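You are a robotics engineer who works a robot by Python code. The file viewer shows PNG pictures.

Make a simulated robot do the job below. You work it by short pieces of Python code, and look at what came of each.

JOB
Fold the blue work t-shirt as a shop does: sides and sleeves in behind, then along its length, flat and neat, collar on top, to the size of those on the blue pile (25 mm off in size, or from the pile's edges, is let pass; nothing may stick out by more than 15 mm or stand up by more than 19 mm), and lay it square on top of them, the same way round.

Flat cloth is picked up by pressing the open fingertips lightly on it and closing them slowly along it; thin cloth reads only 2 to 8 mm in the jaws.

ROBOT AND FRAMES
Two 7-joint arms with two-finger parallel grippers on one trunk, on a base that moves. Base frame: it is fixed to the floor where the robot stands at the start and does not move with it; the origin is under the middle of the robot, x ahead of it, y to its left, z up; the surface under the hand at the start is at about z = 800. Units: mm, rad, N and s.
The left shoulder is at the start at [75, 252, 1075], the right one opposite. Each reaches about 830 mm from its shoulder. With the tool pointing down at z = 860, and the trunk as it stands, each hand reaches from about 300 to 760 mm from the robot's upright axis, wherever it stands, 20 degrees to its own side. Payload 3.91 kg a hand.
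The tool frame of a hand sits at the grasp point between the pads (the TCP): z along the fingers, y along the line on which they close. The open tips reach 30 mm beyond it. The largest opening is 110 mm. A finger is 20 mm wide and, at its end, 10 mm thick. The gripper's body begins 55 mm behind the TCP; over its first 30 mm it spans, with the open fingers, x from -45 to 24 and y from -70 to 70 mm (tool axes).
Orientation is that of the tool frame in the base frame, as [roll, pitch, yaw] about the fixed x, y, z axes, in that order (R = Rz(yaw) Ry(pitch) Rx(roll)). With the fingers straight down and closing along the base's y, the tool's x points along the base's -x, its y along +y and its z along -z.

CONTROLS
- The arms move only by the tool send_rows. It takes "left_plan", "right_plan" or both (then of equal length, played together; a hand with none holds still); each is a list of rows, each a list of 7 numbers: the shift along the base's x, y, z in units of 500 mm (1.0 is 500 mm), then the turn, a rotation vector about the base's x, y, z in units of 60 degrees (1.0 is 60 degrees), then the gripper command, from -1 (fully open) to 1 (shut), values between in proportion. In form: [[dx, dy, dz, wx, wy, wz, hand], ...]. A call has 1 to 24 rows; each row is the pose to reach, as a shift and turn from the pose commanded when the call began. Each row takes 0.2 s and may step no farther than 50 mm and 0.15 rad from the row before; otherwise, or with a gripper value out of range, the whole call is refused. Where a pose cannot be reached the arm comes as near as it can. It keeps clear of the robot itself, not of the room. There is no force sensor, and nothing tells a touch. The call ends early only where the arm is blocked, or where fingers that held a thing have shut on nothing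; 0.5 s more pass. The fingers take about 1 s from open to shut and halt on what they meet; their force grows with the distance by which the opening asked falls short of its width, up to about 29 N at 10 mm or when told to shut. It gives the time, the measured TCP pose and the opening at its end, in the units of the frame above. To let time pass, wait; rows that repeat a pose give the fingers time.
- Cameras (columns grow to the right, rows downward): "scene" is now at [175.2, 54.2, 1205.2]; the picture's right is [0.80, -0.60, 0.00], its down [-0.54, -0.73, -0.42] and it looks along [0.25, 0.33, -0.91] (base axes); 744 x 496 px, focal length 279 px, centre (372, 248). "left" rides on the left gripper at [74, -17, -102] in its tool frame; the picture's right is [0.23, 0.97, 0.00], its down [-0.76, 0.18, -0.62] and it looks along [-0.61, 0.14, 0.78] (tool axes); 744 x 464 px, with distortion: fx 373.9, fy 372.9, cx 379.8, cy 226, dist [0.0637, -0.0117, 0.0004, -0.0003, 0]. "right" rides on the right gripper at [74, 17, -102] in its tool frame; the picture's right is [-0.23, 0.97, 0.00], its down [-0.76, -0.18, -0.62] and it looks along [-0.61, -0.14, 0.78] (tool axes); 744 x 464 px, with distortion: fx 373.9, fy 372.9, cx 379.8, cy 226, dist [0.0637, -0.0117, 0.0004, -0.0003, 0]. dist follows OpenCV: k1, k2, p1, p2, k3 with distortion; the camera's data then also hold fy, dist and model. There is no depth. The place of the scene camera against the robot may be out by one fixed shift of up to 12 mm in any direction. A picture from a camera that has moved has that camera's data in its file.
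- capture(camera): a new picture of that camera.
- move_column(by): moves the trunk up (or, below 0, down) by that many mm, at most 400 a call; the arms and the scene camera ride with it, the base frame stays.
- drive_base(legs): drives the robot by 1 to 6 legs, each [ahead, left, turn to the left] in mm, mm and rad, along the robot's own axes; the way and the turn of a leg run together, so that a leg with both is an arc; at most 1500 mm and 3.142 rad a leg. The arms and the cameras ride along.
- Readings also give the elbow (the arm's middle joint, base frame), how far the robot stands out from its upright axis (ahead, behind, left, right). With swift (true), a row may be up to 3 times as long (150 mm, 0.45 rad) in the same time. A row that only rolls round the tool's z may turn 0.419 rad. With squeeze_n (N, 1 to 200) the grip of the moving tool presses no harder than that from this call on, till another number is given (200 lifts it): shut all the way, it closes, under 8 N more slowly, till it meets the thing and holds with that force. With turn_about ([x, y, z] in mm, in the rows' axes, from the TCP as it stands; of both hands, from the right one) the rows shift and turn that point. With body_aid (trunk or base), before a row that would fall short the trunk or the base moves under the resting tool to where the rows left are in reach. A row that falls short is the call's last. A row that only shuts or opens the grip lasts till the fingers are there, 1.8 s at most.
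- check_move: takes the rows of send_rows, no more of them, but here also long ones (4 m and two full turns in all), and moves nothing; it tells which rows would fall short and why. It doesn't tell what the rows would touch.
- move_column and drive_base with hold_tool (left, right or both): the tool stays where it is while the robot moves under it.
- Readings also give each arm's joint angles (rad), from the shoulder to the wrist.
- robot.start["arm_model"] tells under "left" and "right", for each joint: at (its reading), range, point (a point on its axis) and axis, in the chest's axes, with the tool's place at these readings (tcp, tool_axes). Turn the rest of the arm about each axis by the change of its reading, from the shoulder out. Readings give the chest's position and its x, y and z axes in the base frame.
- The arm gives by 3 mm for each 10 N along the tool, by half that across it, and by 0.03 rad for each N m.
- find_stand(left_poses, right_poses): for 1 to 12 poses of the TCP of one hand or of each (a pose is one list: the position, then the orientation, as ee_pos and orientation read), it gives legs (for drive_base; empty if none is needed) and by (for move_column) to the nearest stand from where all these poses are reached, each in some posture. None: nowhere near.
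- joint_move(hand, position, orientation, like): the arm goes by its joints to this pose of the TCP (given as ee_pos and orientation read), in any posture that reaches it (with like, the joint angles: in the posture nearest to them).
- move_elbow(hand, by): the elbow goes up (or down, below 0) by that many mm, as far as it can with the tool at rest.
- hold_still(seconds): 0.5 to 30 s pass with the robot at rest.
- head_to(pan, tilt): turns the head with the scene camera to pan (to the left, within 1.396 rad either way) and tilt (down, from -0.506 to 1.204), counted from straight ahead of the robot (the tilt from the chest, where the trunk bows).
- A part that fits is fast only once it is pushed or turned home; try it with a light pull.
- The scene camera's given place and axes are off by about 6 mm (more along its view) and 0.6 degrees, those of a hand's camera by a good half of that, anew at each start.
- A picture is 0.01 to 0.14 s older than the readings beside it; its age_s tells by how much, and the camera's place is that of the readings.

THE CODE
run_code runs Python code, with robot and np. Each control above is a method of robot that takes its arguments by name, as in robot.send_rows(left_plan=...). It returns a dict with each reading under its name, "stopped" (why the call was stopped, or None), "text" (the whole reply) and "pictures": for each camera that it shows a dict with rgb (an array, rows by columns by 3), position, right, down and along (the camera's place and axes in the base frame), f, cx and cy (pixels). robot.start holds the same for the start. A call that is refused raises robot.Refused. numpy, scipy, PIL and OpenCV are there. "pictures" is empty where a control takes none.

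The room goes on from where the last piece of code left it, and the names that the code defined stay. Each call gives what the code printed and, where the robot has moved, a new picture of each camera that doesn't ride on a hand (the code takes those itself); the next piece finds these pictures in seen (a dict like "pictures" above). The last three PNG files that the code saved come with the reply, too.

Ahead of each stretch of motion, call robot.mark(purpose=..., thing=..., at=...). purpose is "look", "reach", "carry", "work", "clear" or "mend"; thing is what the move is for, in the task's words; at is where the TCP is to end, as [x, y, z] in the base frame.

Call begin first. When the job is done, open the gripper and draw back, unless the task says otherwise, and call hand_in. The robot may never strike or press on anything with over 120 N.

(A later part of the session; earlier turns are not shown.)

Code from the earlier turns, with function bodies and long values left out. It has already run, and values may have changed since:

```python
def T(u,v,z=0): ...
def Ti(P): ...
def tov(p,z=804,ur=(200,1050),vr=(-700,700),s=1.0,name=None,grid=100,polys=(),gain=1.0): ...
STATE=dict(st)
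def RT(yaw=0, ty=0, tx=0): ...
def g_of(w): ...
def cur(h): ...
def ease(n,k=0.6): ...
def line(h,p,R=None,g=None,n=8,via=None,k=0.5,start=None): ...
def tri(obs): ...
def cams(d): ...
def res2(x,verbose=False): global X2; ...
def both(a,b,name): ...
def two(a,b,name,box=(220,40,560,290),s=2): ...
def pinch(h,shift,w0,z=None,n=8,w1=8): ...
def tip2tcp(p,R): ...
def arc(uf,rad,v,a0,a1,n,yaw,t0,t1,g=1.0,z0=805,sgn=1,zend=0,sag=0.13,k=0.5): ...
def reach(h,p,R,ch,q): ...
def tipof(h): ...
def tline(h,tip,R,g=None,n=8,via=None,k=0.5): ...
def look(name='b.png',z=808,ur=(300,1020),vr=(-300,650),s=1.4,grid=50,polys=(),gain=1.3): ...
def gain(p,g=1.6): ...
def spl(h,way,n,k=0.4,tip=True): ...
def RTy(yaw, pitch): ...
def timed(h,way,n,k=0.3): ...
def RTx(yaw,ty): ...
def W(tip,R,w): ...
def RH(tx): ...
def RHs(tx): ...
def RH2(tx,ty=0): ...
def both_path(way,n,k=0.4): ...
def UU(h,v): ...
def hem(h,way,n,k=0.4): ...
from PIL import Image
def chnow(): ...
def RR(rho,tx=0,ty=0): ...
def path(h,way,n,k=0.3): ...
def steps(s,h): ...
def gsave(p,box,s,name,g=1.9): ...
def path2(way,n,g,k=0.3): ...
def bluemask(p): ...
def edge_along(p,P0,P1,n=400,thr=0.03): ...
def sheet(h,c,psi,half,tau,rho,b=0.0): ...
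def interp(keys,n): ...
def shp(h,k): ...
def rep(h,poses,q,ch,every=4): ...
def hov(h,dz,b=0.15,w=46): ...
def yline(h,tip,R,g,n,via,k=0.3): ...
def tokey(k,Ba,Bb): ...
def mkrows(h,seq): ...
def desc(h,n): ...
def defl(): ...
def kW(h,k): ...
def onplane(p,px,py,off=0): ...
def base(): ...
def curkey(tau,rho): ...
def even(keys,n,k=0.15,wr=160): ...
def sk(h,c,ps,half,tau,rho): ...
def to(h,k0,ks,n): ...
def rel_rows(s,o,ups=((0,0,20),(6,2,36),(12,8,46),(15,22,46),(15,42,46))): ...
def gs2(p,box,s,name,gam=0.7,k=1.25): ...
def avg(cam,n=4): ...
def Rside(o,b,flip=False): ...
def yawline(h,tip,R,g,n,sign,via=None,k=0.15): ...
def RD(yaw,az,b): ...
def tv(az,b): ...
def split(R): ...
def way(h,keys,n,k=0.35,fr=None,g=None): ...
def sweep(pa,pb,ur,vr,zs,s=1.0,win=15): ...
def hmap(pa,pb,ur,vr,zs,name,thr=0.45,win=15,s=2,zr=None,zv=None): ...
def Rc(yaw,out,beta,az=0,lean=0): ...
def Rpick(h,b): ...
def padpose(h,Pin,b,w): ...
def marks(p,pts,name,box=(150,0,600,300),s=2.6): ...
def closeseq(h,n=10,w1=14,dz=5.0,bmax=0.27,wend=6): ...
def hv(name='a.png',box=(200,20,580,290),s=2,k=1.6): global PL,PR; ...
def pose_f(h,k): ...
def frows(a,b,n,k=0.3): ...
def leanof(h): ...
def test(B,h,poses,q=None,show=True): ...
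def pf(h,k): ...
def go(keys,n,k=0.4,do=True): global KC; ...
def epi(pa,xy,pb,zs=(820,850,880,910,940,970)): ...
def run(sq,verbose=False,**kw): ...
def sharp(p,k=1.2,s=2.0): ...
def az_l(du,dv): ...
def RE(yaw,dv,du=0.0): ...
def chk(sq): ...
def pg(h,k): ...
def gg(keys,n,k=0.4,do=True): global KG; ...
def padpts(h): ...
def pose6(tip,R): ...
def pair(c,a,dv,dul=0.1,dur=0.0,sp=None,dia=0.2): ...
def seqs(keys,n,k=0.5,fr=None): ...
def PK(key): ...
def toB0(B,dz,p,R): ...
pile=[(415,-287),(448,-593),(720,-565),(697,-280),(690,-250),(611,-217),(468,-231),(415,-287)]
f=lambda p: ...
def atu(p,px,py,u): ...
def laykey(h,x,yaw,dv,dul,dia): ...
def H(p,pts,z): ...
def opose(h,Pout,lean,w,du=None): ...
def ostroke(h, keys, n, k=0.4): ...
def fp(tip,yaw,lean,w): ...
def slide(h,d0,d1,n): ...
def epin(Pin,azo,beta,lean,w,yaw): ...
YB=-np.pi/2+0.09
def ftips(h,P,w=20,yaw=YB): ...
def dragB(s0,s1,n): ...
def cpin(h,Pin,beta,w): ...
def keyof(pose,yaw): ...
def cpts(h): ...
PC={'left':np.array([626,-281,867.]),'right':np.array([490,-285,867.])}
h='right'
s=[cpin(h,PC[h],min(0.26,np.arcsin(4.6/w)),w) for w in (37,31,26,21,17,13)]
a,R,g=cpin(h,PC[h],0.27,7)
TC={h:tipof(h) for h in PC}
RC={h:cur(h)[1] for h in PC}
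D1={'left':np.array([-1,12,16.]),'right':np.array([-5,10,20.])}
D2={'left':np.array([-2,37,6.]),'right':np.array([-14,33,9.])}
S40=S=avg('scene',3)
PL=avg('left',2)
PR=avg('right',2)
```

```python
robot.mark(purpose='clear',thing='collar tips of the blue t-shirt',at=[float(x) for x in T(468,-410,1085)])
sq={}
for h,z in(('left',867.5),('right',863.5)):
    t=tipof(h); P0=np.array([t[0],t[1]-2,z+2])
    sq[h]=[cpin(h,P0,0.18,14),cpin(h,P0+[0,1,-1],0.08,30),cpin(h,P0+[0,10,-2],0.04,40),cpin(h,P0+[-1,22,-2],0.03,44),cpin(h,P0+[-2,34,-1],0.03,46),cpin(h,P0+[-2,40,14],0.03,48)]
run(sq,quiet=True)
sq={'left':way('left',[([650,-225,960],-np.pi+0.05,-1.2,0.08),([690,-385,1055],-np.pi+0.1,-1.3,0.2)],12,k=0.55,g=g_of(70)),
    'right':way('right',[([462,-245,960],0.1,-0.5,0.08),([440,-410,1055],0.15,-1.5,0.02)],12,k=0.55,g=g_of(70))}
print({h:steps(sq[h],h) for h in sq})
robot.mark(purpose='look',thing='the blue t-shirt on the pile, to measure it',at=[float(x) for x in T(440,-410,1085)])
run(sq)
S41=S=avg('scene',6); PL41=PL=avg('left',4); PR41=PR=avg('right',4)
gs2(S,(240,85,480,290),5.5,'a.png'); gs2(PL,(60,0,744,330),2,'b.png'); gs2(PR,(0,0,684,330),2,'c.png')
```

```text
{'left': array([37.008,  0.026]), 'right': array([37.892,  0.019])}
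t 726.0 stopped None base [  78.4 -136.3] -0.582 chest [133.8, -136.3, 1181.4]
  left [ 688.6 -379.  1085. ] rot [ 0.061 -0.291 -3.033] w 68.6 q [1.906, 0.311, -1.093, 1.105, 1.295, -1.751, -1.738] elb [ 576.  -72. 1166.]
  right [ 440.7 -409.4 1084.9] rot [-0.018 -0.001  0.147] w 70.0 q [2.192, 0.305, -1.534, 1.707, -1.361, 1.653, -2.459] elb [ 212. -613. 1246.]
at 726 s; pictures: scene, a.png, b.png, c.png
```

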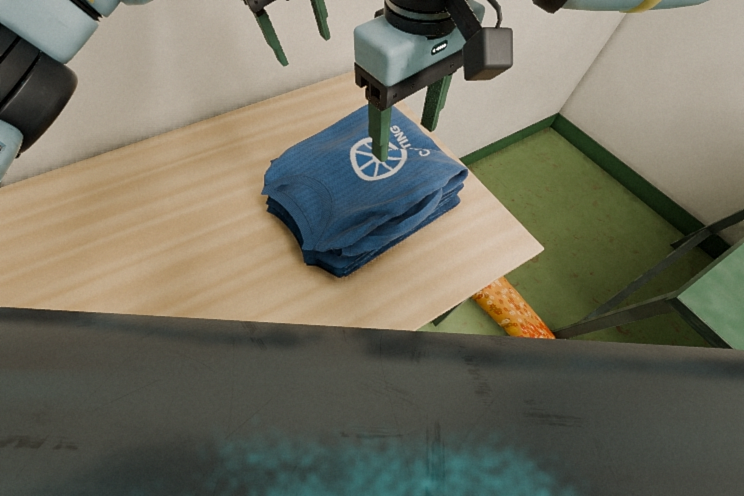

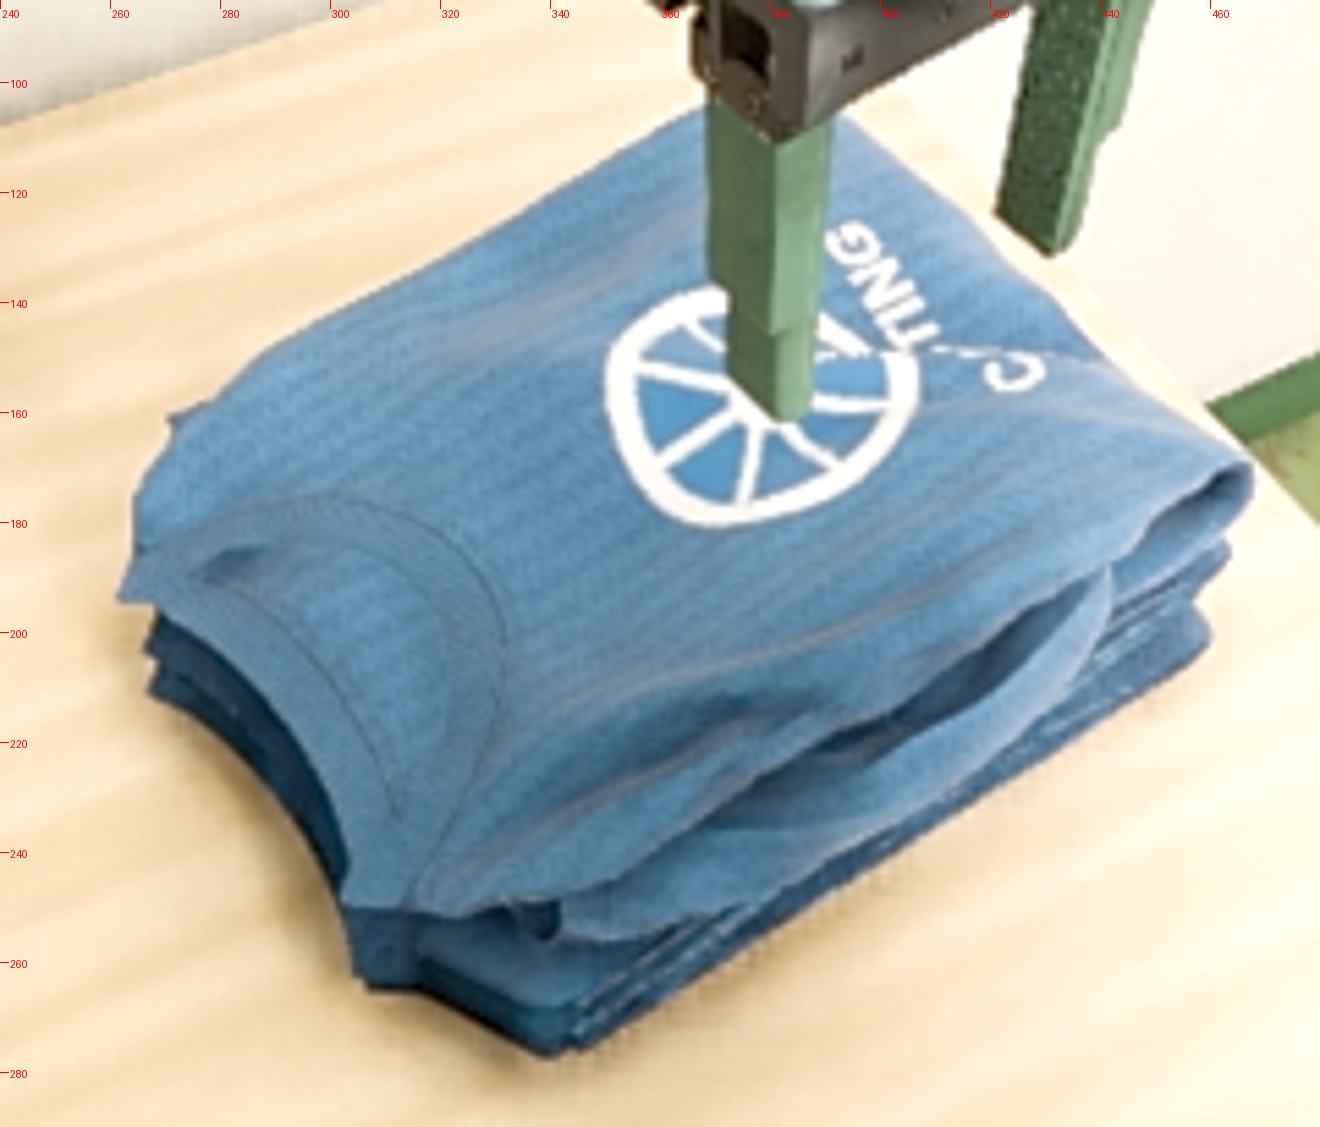

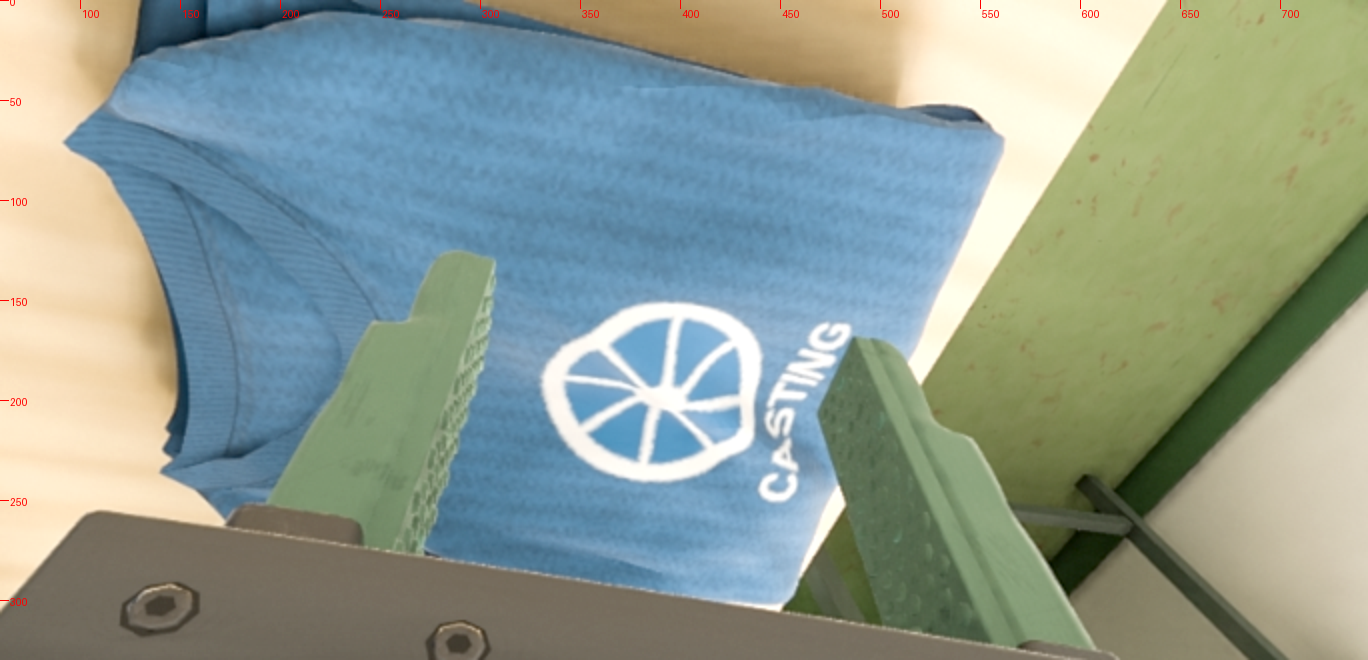

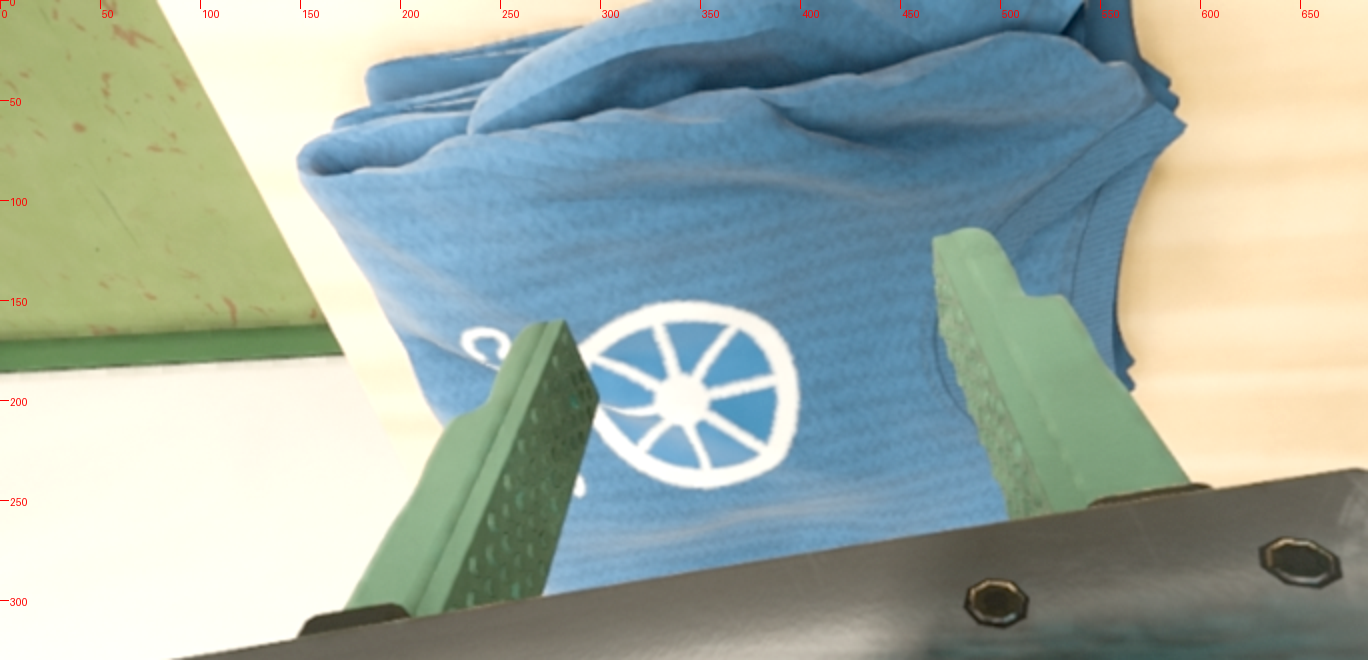

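```python
tov(S,z=872,ur=(380,760),vr=(-630,-190),s=2.4,name='a.png',grid=50,gain=1.6,polys=[pile])
tov(PR,z=872,ur=(380,760),vr=(-630,-190),s=2.4,name='b.png',grid=50,gain=1.2,polys=[pile])
tov(PL,z=876,ur=(380,760),vr=(-630,-190),s=2.4,name='c.png',grid=50,gain=1.2,polys=[pile])
print(Ti(PL['position']).round(0),Ti(PR['position']).round(0))
print('near tip',tri([(PL,140,234),(PR,593,63),(S,302,249)]),'far tip',tri([(PL,92,71),(S,261,194)]))
print('logo',tri([(PL,390,196),(PR,340,199)]),'C',tri([(PL,449,243),(PR,243,173),(S,424,153)]))
```

```text
[ 749. -335. 1180.] [ 368. -399. 1185.]
near tip (array([ 472.6, -243.1,  863.5]), [array([-4.2, -0.5]), array([-1. , -0.1]), array([ 1.5, -0.4])]) far tip (array([ 621.2, -222. ,  864.5]), [array([-3.7, -1.3]), array([ 1.1, -0.1])])
logo (array([ 574.2, -461.4,  885.1]), [array([-2.3, -0.4]), array([-2.2,  0.8])]) C (array([ 534.2, -541.3,  893.1]), [array([-3.6, -1.7]), array([-1.1,  0.7]), array([ 1.2, -1.1])])
at 726 s; pictures: a.png, b.png, c.png
```

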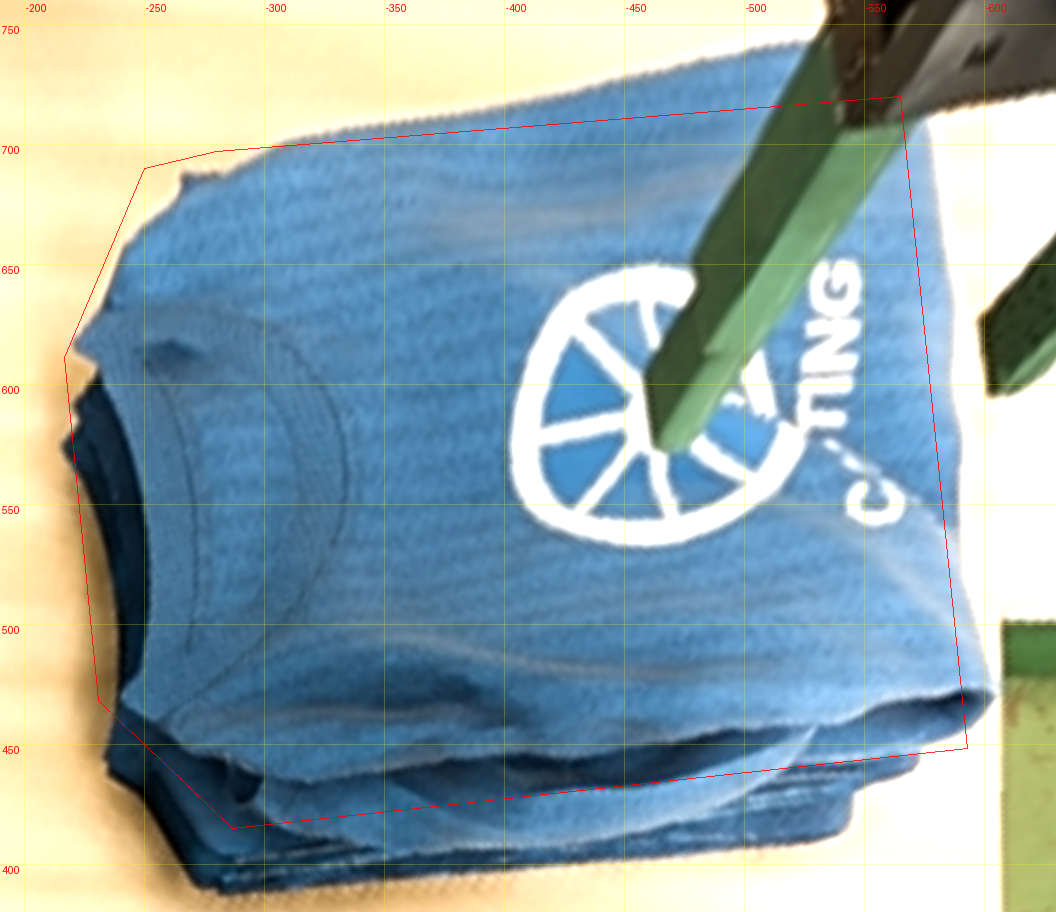

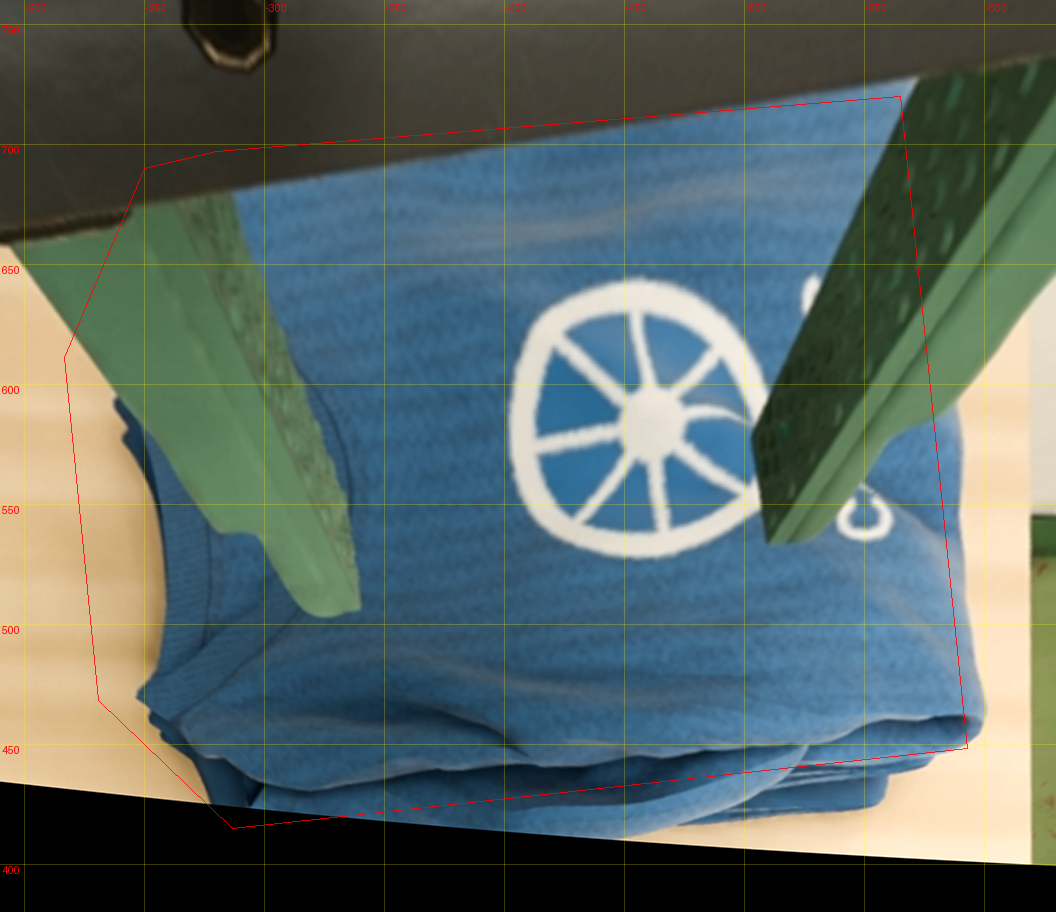

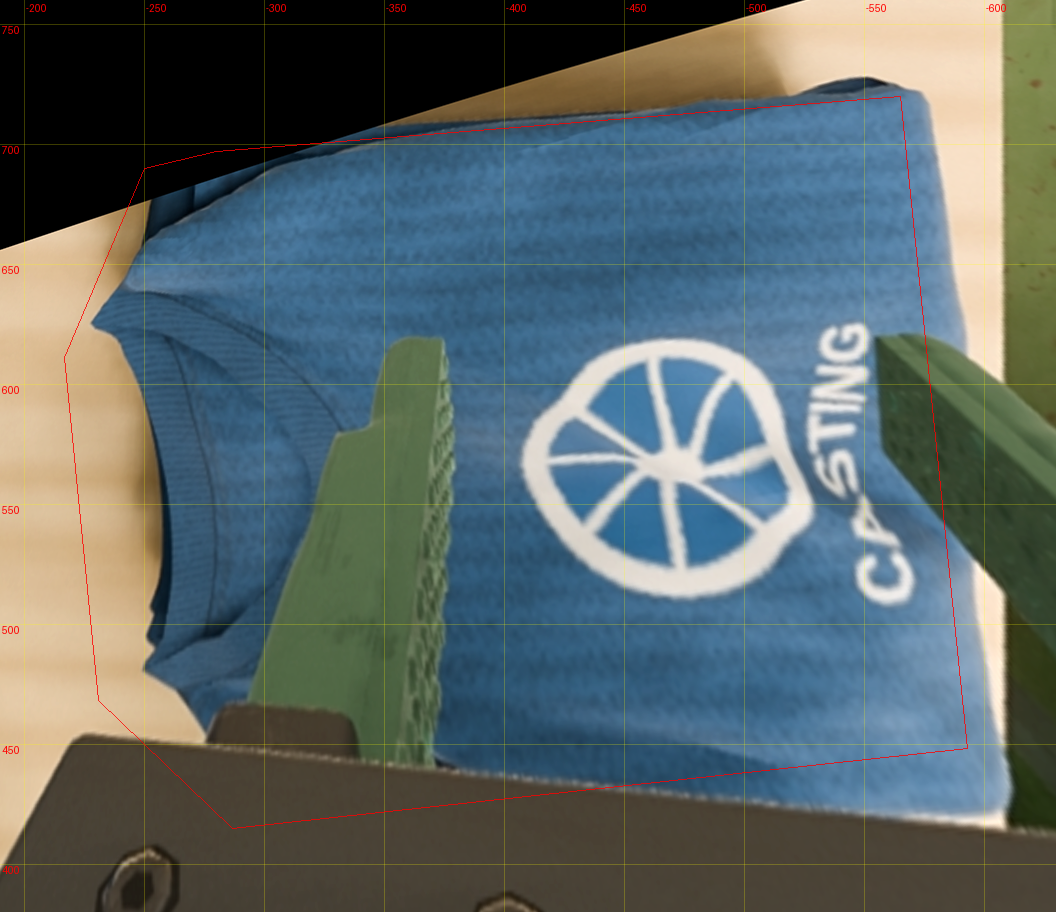

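```python
def uedge(v): return 415+0.108*(-287-v)
YP=0.108
def pushpose(v,du,z,w=80): return W(np.array([uedge(v)-10+du,v,z]),RT(YP),w)
sq={'left':way('left',[([660,-345,985],YB-0.5,YB,0.22),([648,-335,940],YB,YB,0.22)],16,k=0.55,g=g_of(72),fr=[0.62,1]),
    'right':way('right',[([400,-425,950],YP,0,0.0),([uedge(-430)-10-30,-430,878],YP,0,0.0)],16,k=0.55,g=g_of(80),fr=[0.62,1])}
print({h:steps(sq[h],h) for h in sq})
ex={'left':sq['left']+[sq['left'][-1]]*2,'right':sq['right']+[pushpose(-430,-30,853),pushpose(-430,3,859)]}
t=chk(ex); print(t)
if 'every' in t:
    robot.mark(purpose='work',thing='push the side of the blue t-shirt flush with the pile',at=[float(x) for x in T(*pushpose(-430,3,859)[0])])
    run(sq)
    PR42=PR=avg('right',3); S42=S=avg('scene',3)
    gs2(PR,(0,0,744,330),1.9,'a.png'); gs2(S,(240,130,480,290),5,'b.png')
```

```text
{'left': array([10.894,  0.133]), 'right': array([15.027,  0.007])}
every row is in reach
t 729.5 stopped None base [  78.4 -136.4] -0.582 chest [133.7, -136.6, 1182.1]
  left [ 647.2 -328.7  969.4] rot [-0.165 -0.178 -1.477] w 71.4 q [1.555, 0.497, -0.99, 1.524, 1.182, -1.679, -0.049] elb [ 576.    1. 1067.]
  right [ 391.  -429.5  907. ] rot [-0.004  0.005  0.109] w 79.1 q [1.913, 0.447, -1.742, 1.918, -1.684, 1.41, -2.347] elb [ 181. -647. 1151.]
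at 730 s; pictures: scene, a.png, b.png
```

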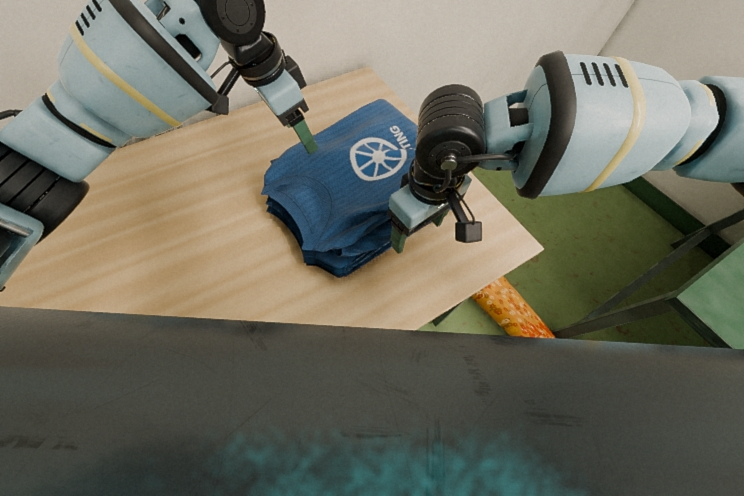

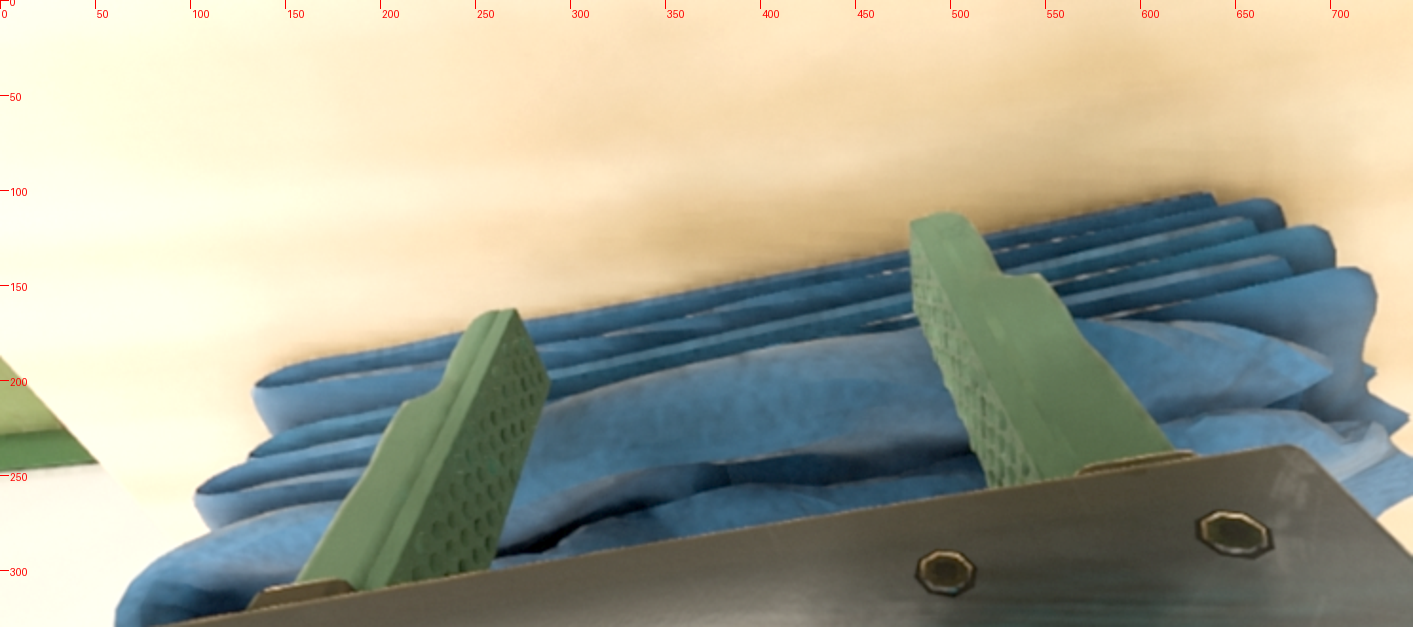

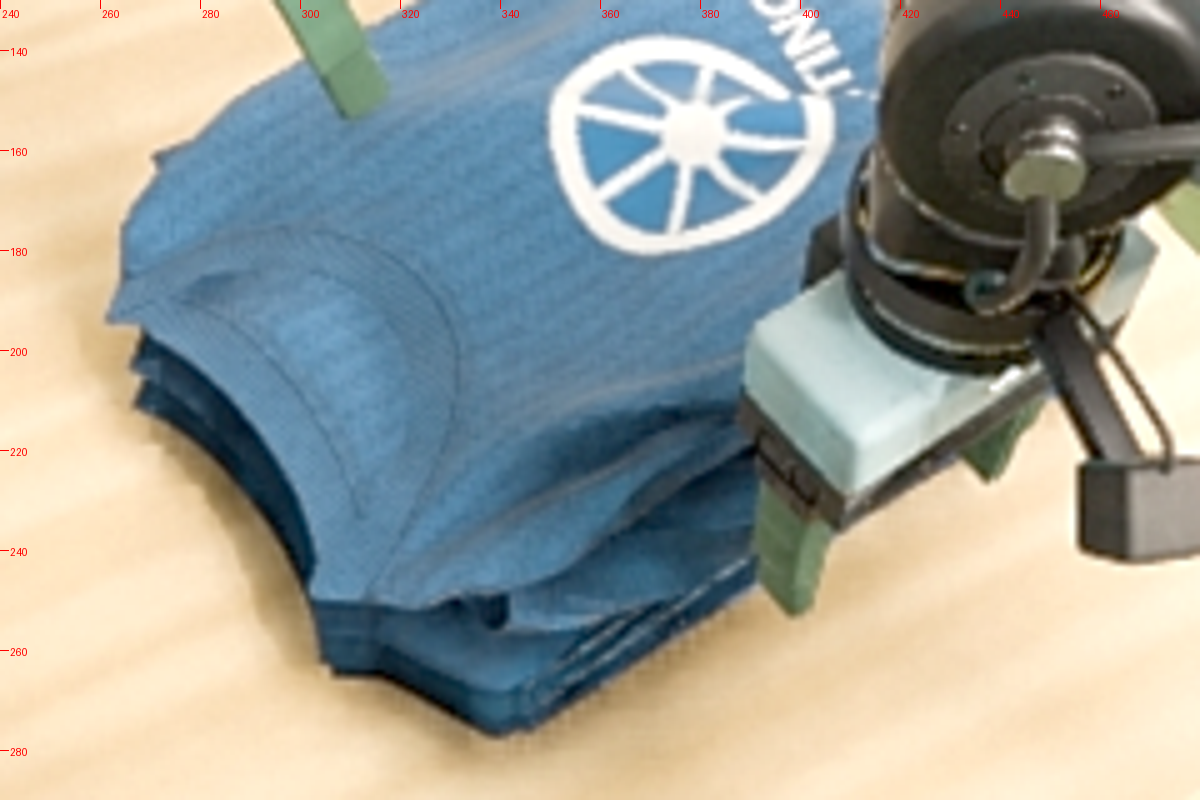

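```python
for px in [(300,207),(380,187),(450,176),(600,169),(650,171)]: print(px,atu(PR,*px,408),atu(PR,*px,414))
print('pile edges',[atu(PR,450,y,u) for y,u in((137,423),(163,430))])
```

```text
(300, 207) [ 408. -463.  878.] [ 414. -466.  870.]
(380, 187) [ 408. -429.  869.] [ 414. -429.  860.]
(450, 176) [ 408. -398.  866.] [ 414. -396.  856.]
(600, 169) [ 408. -339.  873.] [ 414. -334.  864.]
(650, 171) [ 408. -323.  878.] [ 414. -317.  869.]
pile edges [array([ 423., -388.,  798.]), array([ 430., -391.,  817.])]
at 730 s; pictures: none, as the robot has not moved
```

```python
sq=line('right',*pushpose(-430,-27,858.5),n=2,k=0.3)
sq+=[pushpose(-430,-27+31*s,858.5) for s in ease(6,0.5)]
run({'right':sq},quiet=True); defl()
PR=avg('right',2); S=avg('scene',3)
gs2(PR,(0,0,744,330),1.9,'a.png'); gs2(S,(240,130,480,290),5,'b.png')
```

```text
left defl [-0.1 -0.3  0.4] pads [array([ 612.3, -338.3,  940.5]), array([ 683.4, -332.3,  940.4])]
right defl [ 0.3  0.3 -0.3] pads [array([ 428.9, -469.2,  858.3]), array([ 420.3, -390.6,  858.1])]
at 732 s; pictures: scene, a.png, b.png
```

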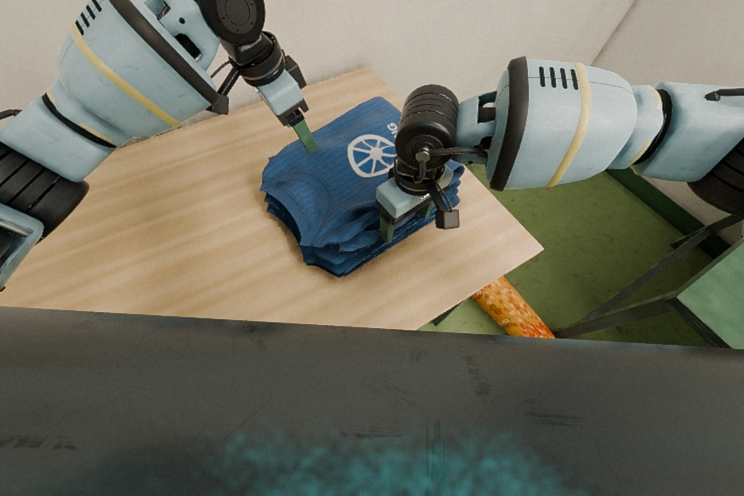

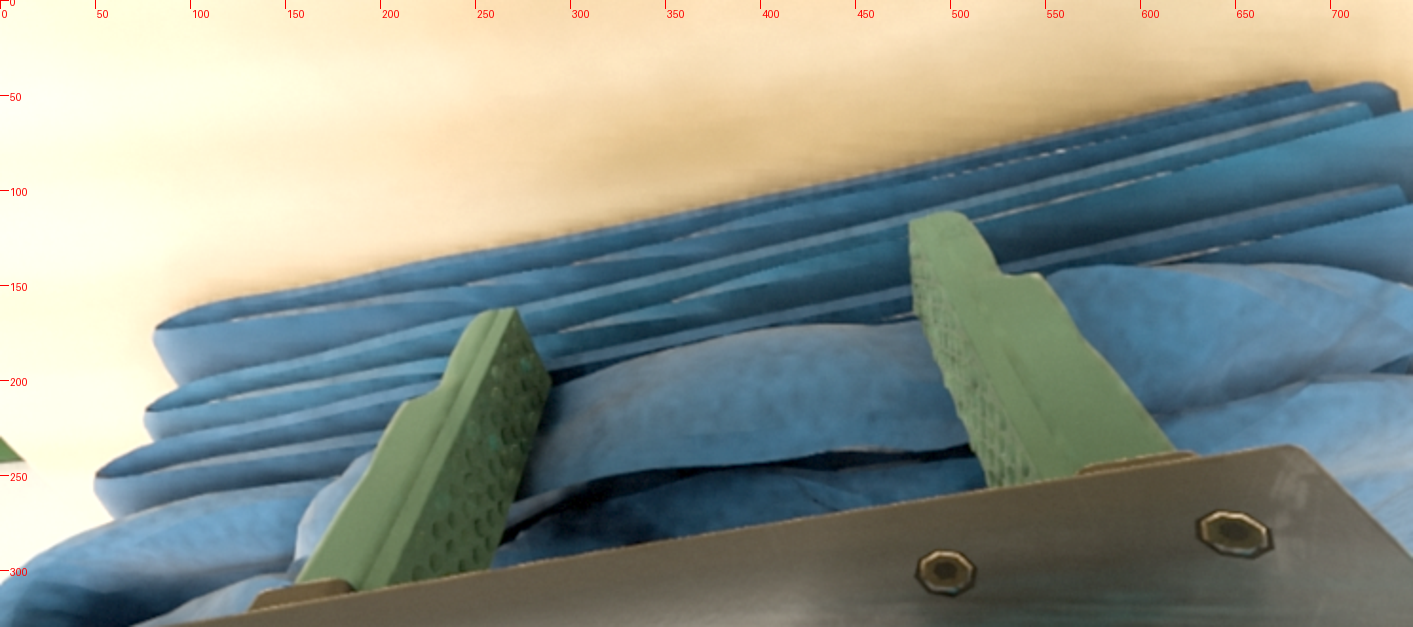

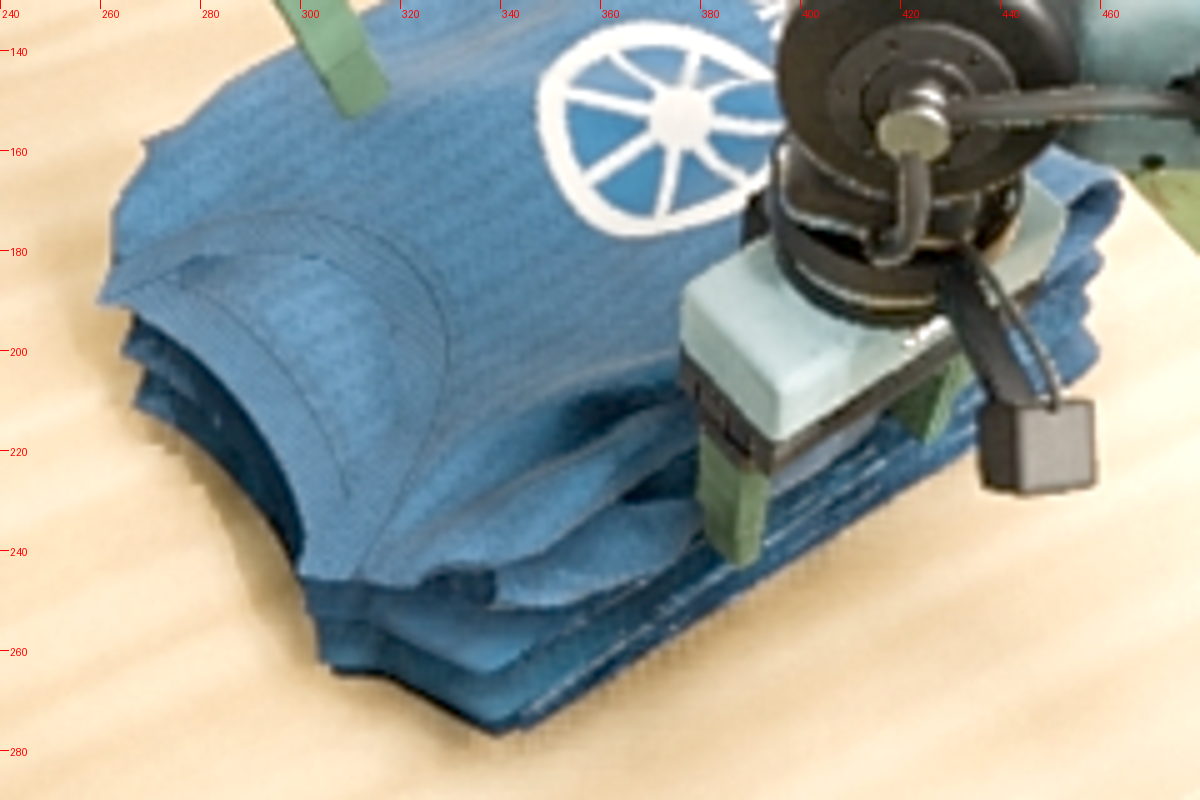

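```python
sq=[pushpose(-430,-3,860),pushpose(-428,-14,866)]
p_,R_,g_=pushpose(-385,-22,885)
sq+=line('right',p_,R_,g_,n=4,start=sq[-1],k=0.5)
run({'right':sq},quiet=True); defl()
PR43=PR=avg('right',3); S43=S=avg('scene',6)
gs2(PR,(0,0,744,330),1.9,'a.png')
A=tov(S42,z=848,ur=(380,760),vr=(-630,-190),s=2,gain=1.6); B=tov(S,z=848,ur=(380,760),vr=(-630,-190),s=2,gain=1.6)
gs2(S,(240,85,480,290),5,'b.png')
```

```text
left defl [ 0.  -0.2  0.3] pads [array([ 612.4, -338.2,  940.4]), array([ 683.5, -332.2,  940.3])]
right defl [ 0.2  0.4 -0.6] pads [array([ 398.1, -424. ,  884.4]), array([ 389.5, -345.3,  884.4])]
at 733 s; pictures: scene, a.png, b.png
```

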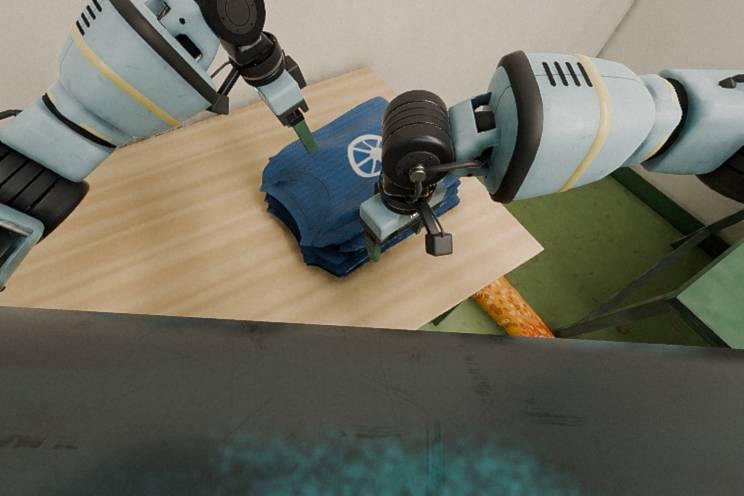

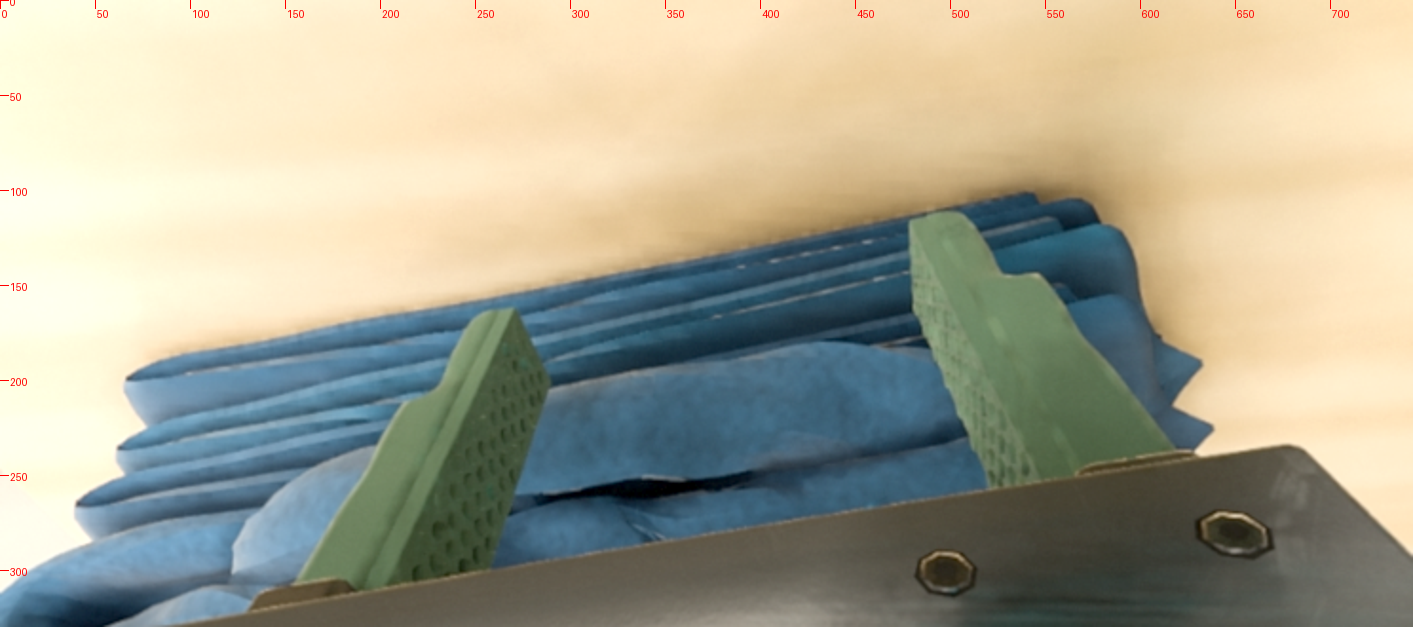

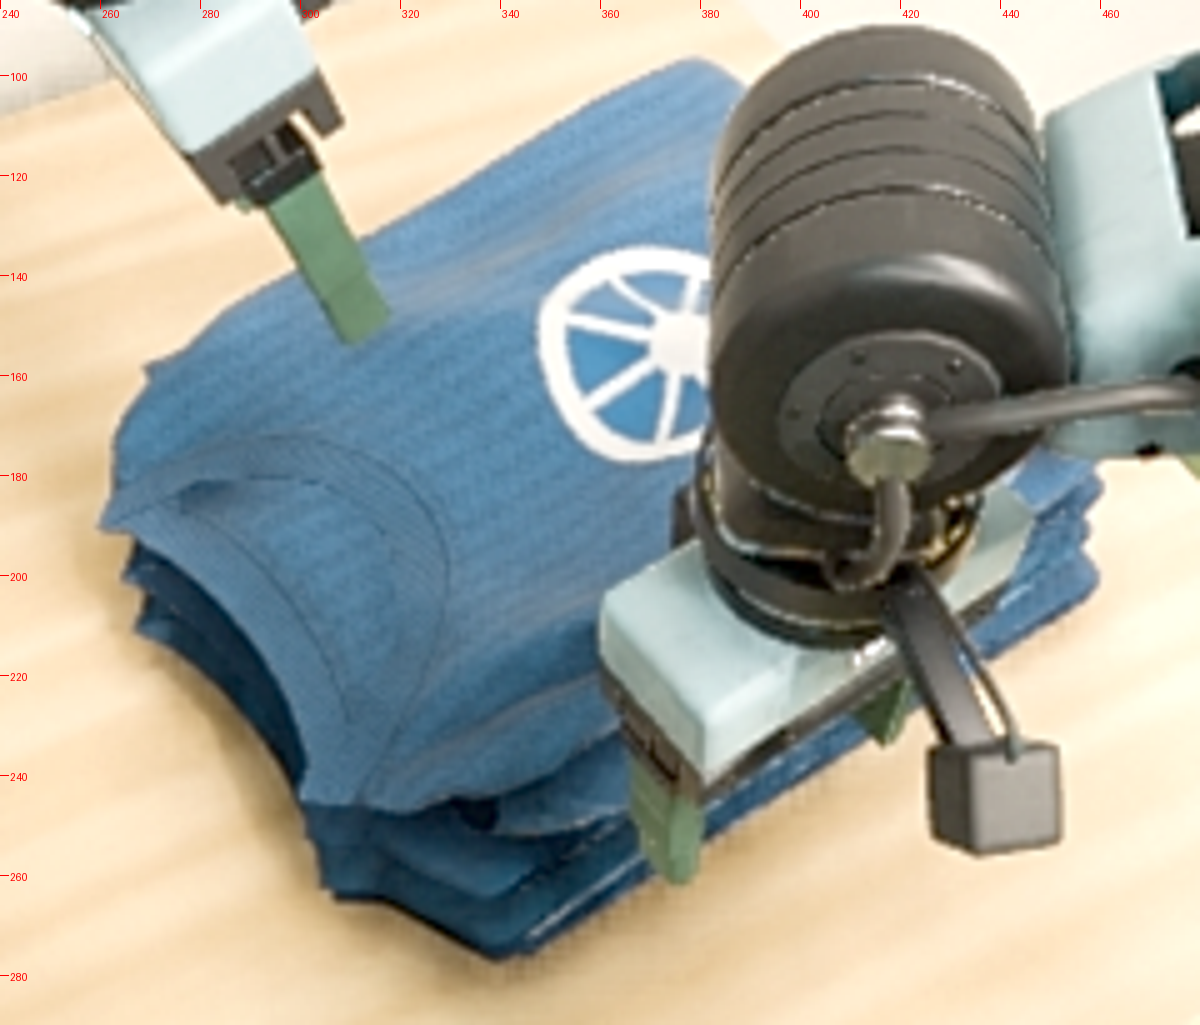

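```python
print('top shirt corner',H(S42,[(340,269)],842),H(S43,[(338,264)],842),' logo',H(S42,[(378,156)],885),H(S43,[(376,153)],885),' tips',H(S42,[(261.5,194),(302,250)],864),H(S43,[(259.5,190.5),(300,245.5)],864))
print('fold-end nose top shirt',H(PR42,[(102,259)],842),H(PR43,[(39,266)],842),' mid',H(PR42,[(130,241)],824),H(PR43,[(61,236)],824),' bottom',H(PR42,[(133,202)],806),H(PR43,[(66,200)],806))
print('bulge now',H(PR43,[(200,234),(300,203),(380,187),(440,180),(480,184)],864))
print('bulge before',H(PR42,[(300,207),(380,187),(450,176),(600,169),(650,171)],864))
# pile shirts' near edges by two views
for nm,a,b in(('bottom nose',(133,202),(66,200)),('mid nose',(130,241),(61,236))): print(nm,tri([(PR42,*a),(PR43,*b)]))
print('top nose',tri([(PR43,39,266),(S43,460,181)]))
```

```text
top shirt corner [(415, -284)] [(425, -285)]  logo [(578, -458)] [(587, -459)]  tips [(622, -221), (471, -240)] [(632, -220), (481, -240)]
fold-end nose top shirt [(456, -600)] [(466, -602)]  mid [(459, -594)] [(458, -595)]  bottom [(441, -592)] [(442, -594)]
bulge now [(436, -481), (423, -425), (419, -385), (418, -356), (423, -338)]
bulge before [(418, -468), (411, -429), (409, -398), (414, -334), (417, -313)]
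bottom nose (array([ 438.9, -588.7,  810.6]), [array([0.1, 0.8]), array([-0.1, -0.8])])
mid nose (array([ 452.3, -586.5,  831.8]), [array([ 0.1, -0.4]), array([-0.1,  0.4])])
top nose (array([ 461.8, -591.7,  849.4]), [array([3.8, 2.3]), array([0.9, 0.5])])
at 733 s; pictures: none, as the robot has not moved
```

```python
def ufar(v): return 707+0.081*(-280-v)   # far edge of the pile's top shirt, as it lies now
YF=-np.pi+0.085
RF=RD(YF,0.085-0.25,0.3)
def farpose(du,z=849,v=-405,w=64): return W(np.array([ufar(v)+10+du,v,z]),RF,w)
sq={'left':way('left',[([725,-385,935],YF+0.55,-0.5,0.27),([ufar(-405)+10+26,-405,880],YF,0.085-0.25,0.3)],16,k=0.5,g=g_of(64),fr=[0.62,1])}
print(steps(sq['left'],'left'))
t=chk({'left':sq['left']+[farpose(22),farpose(-8)]}); print(t)
a,R,g=farpose(0); print([(a+30*R[:,2]+s*R[:,1]*37).round(1) for s in(-1,1)])
if 'every' in t:
    robot.mark(purpose='mend',thing="the pile's top shirt, slid 10 mm by my push",at=[float(x) for x in T(*farpose(-6)[0])])
    run(sq)
    PL44=PL=avg('left',3); gs2(PL,(0,0,744,330),1.9,'a.png')
```

```text
[12.194  0.133]
every row is in reach
[array([ 724.4, -368.2,  846.3]), array([ 729.9, -441.8,  851.7])]
t 736.9 stopped None base [  78.4 -136.4] -0.582 chest [133.5, -136.6, 1182.5]
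  left [ 744.6 -403.6  909.4] rot [ 0.447 -0.087 -3.023] w 65.5 q [1.747, 0.134, -1.337, 0.749, 1.014, -1.391, -1.857] elb [ 544. -123. 1108.]
  right [ 393.9 -385.1  914.3] rot [0.002 0.    0.109] w 79.1 q [1.92, 0.347, -1.733, 1.929, -1.679, 1.419, -2.239] elb [ 207. -627. 1154.]
at 737 s; pictures: scene, a.png
```

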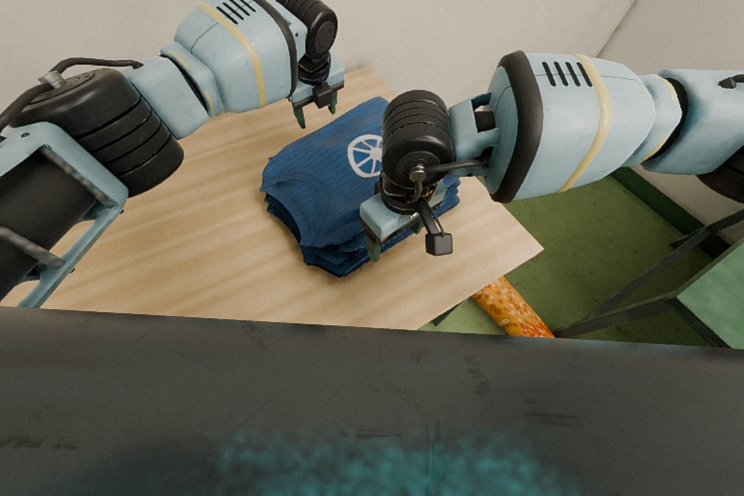

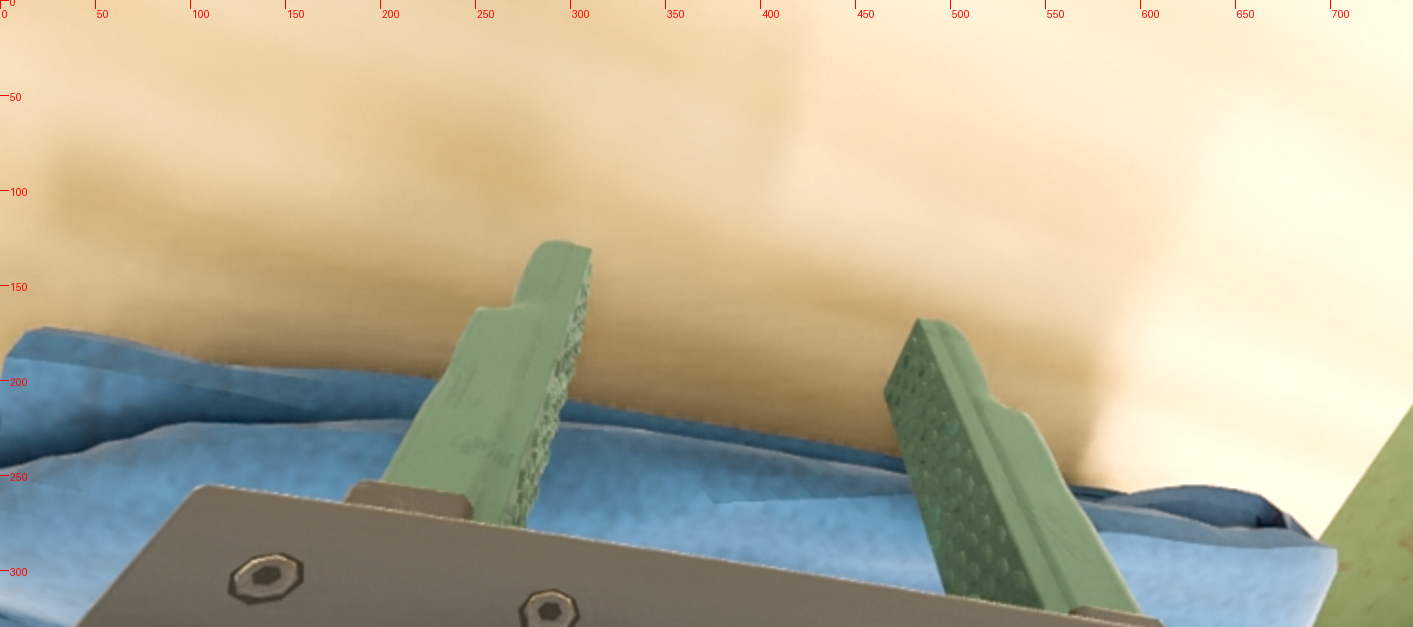

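```python
print(Ti(PL['position']).round(0))
for z in (862,872,882): print(z,'hem far edge',H(PL,[(22,172),(120,192),(225,199),(310,211),(470,241),(570,255),(630,255)],z),'top',H(PL,[(100,223),(310,223),(470,248),(680,288)],z))
S44=avg('scene',4)
sq=line('left',*farpose(21),n=3,k=0.4)+[farpose(21-23*s) for s in ease(5,0.5)]
run({'left':sq},quiet=True); defl()
S=avg('scene',5); PL=avg('left',2); PR=avg('right',2)
gs2(PL,(0,0,744,330),1.9,'a.png'); gs2(S,(240,85,480,290),5,'b.png'); gs2(PR,(0,0,744,330),1.9,'c.png')
```

```text
[ 779. -374. 1022.]
862 hem far edge [(709, -274), (709, -306), (716, -345), (719, -381), (723, -459), (728, -514), (735, -546)] top [(694, -300), (714, -382), (719, -461), (724, -586)]
872 hem far edge [(713, -281), (714, -311), (720, -347), (723, -380), (726, -454), (731, -506), (738, -536)] top [(699, -305), (718, -382), (723, -456), (727, -573)]
882 hem far edge [(718, -287), (718, -315), (724, -349), (727, -380), (730, -449), (734, -497), (741, -525)] top [(704, -309), (722, -381), (727, -450), (731, -560)]
left defl [ 0.9 -0.   0.4] pads [array([ 723.5, -372.7,  847.3]), array([ 728.5, -436.8,  851.5])]
right defl [ 0.4  0.  -1. ] pads [array([ 398.2, -424.2,  883.9]), array([ 389.6, -345.6,  884.1])]
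at 740 s; pictures: scene, a.png, b.png, c.png
```

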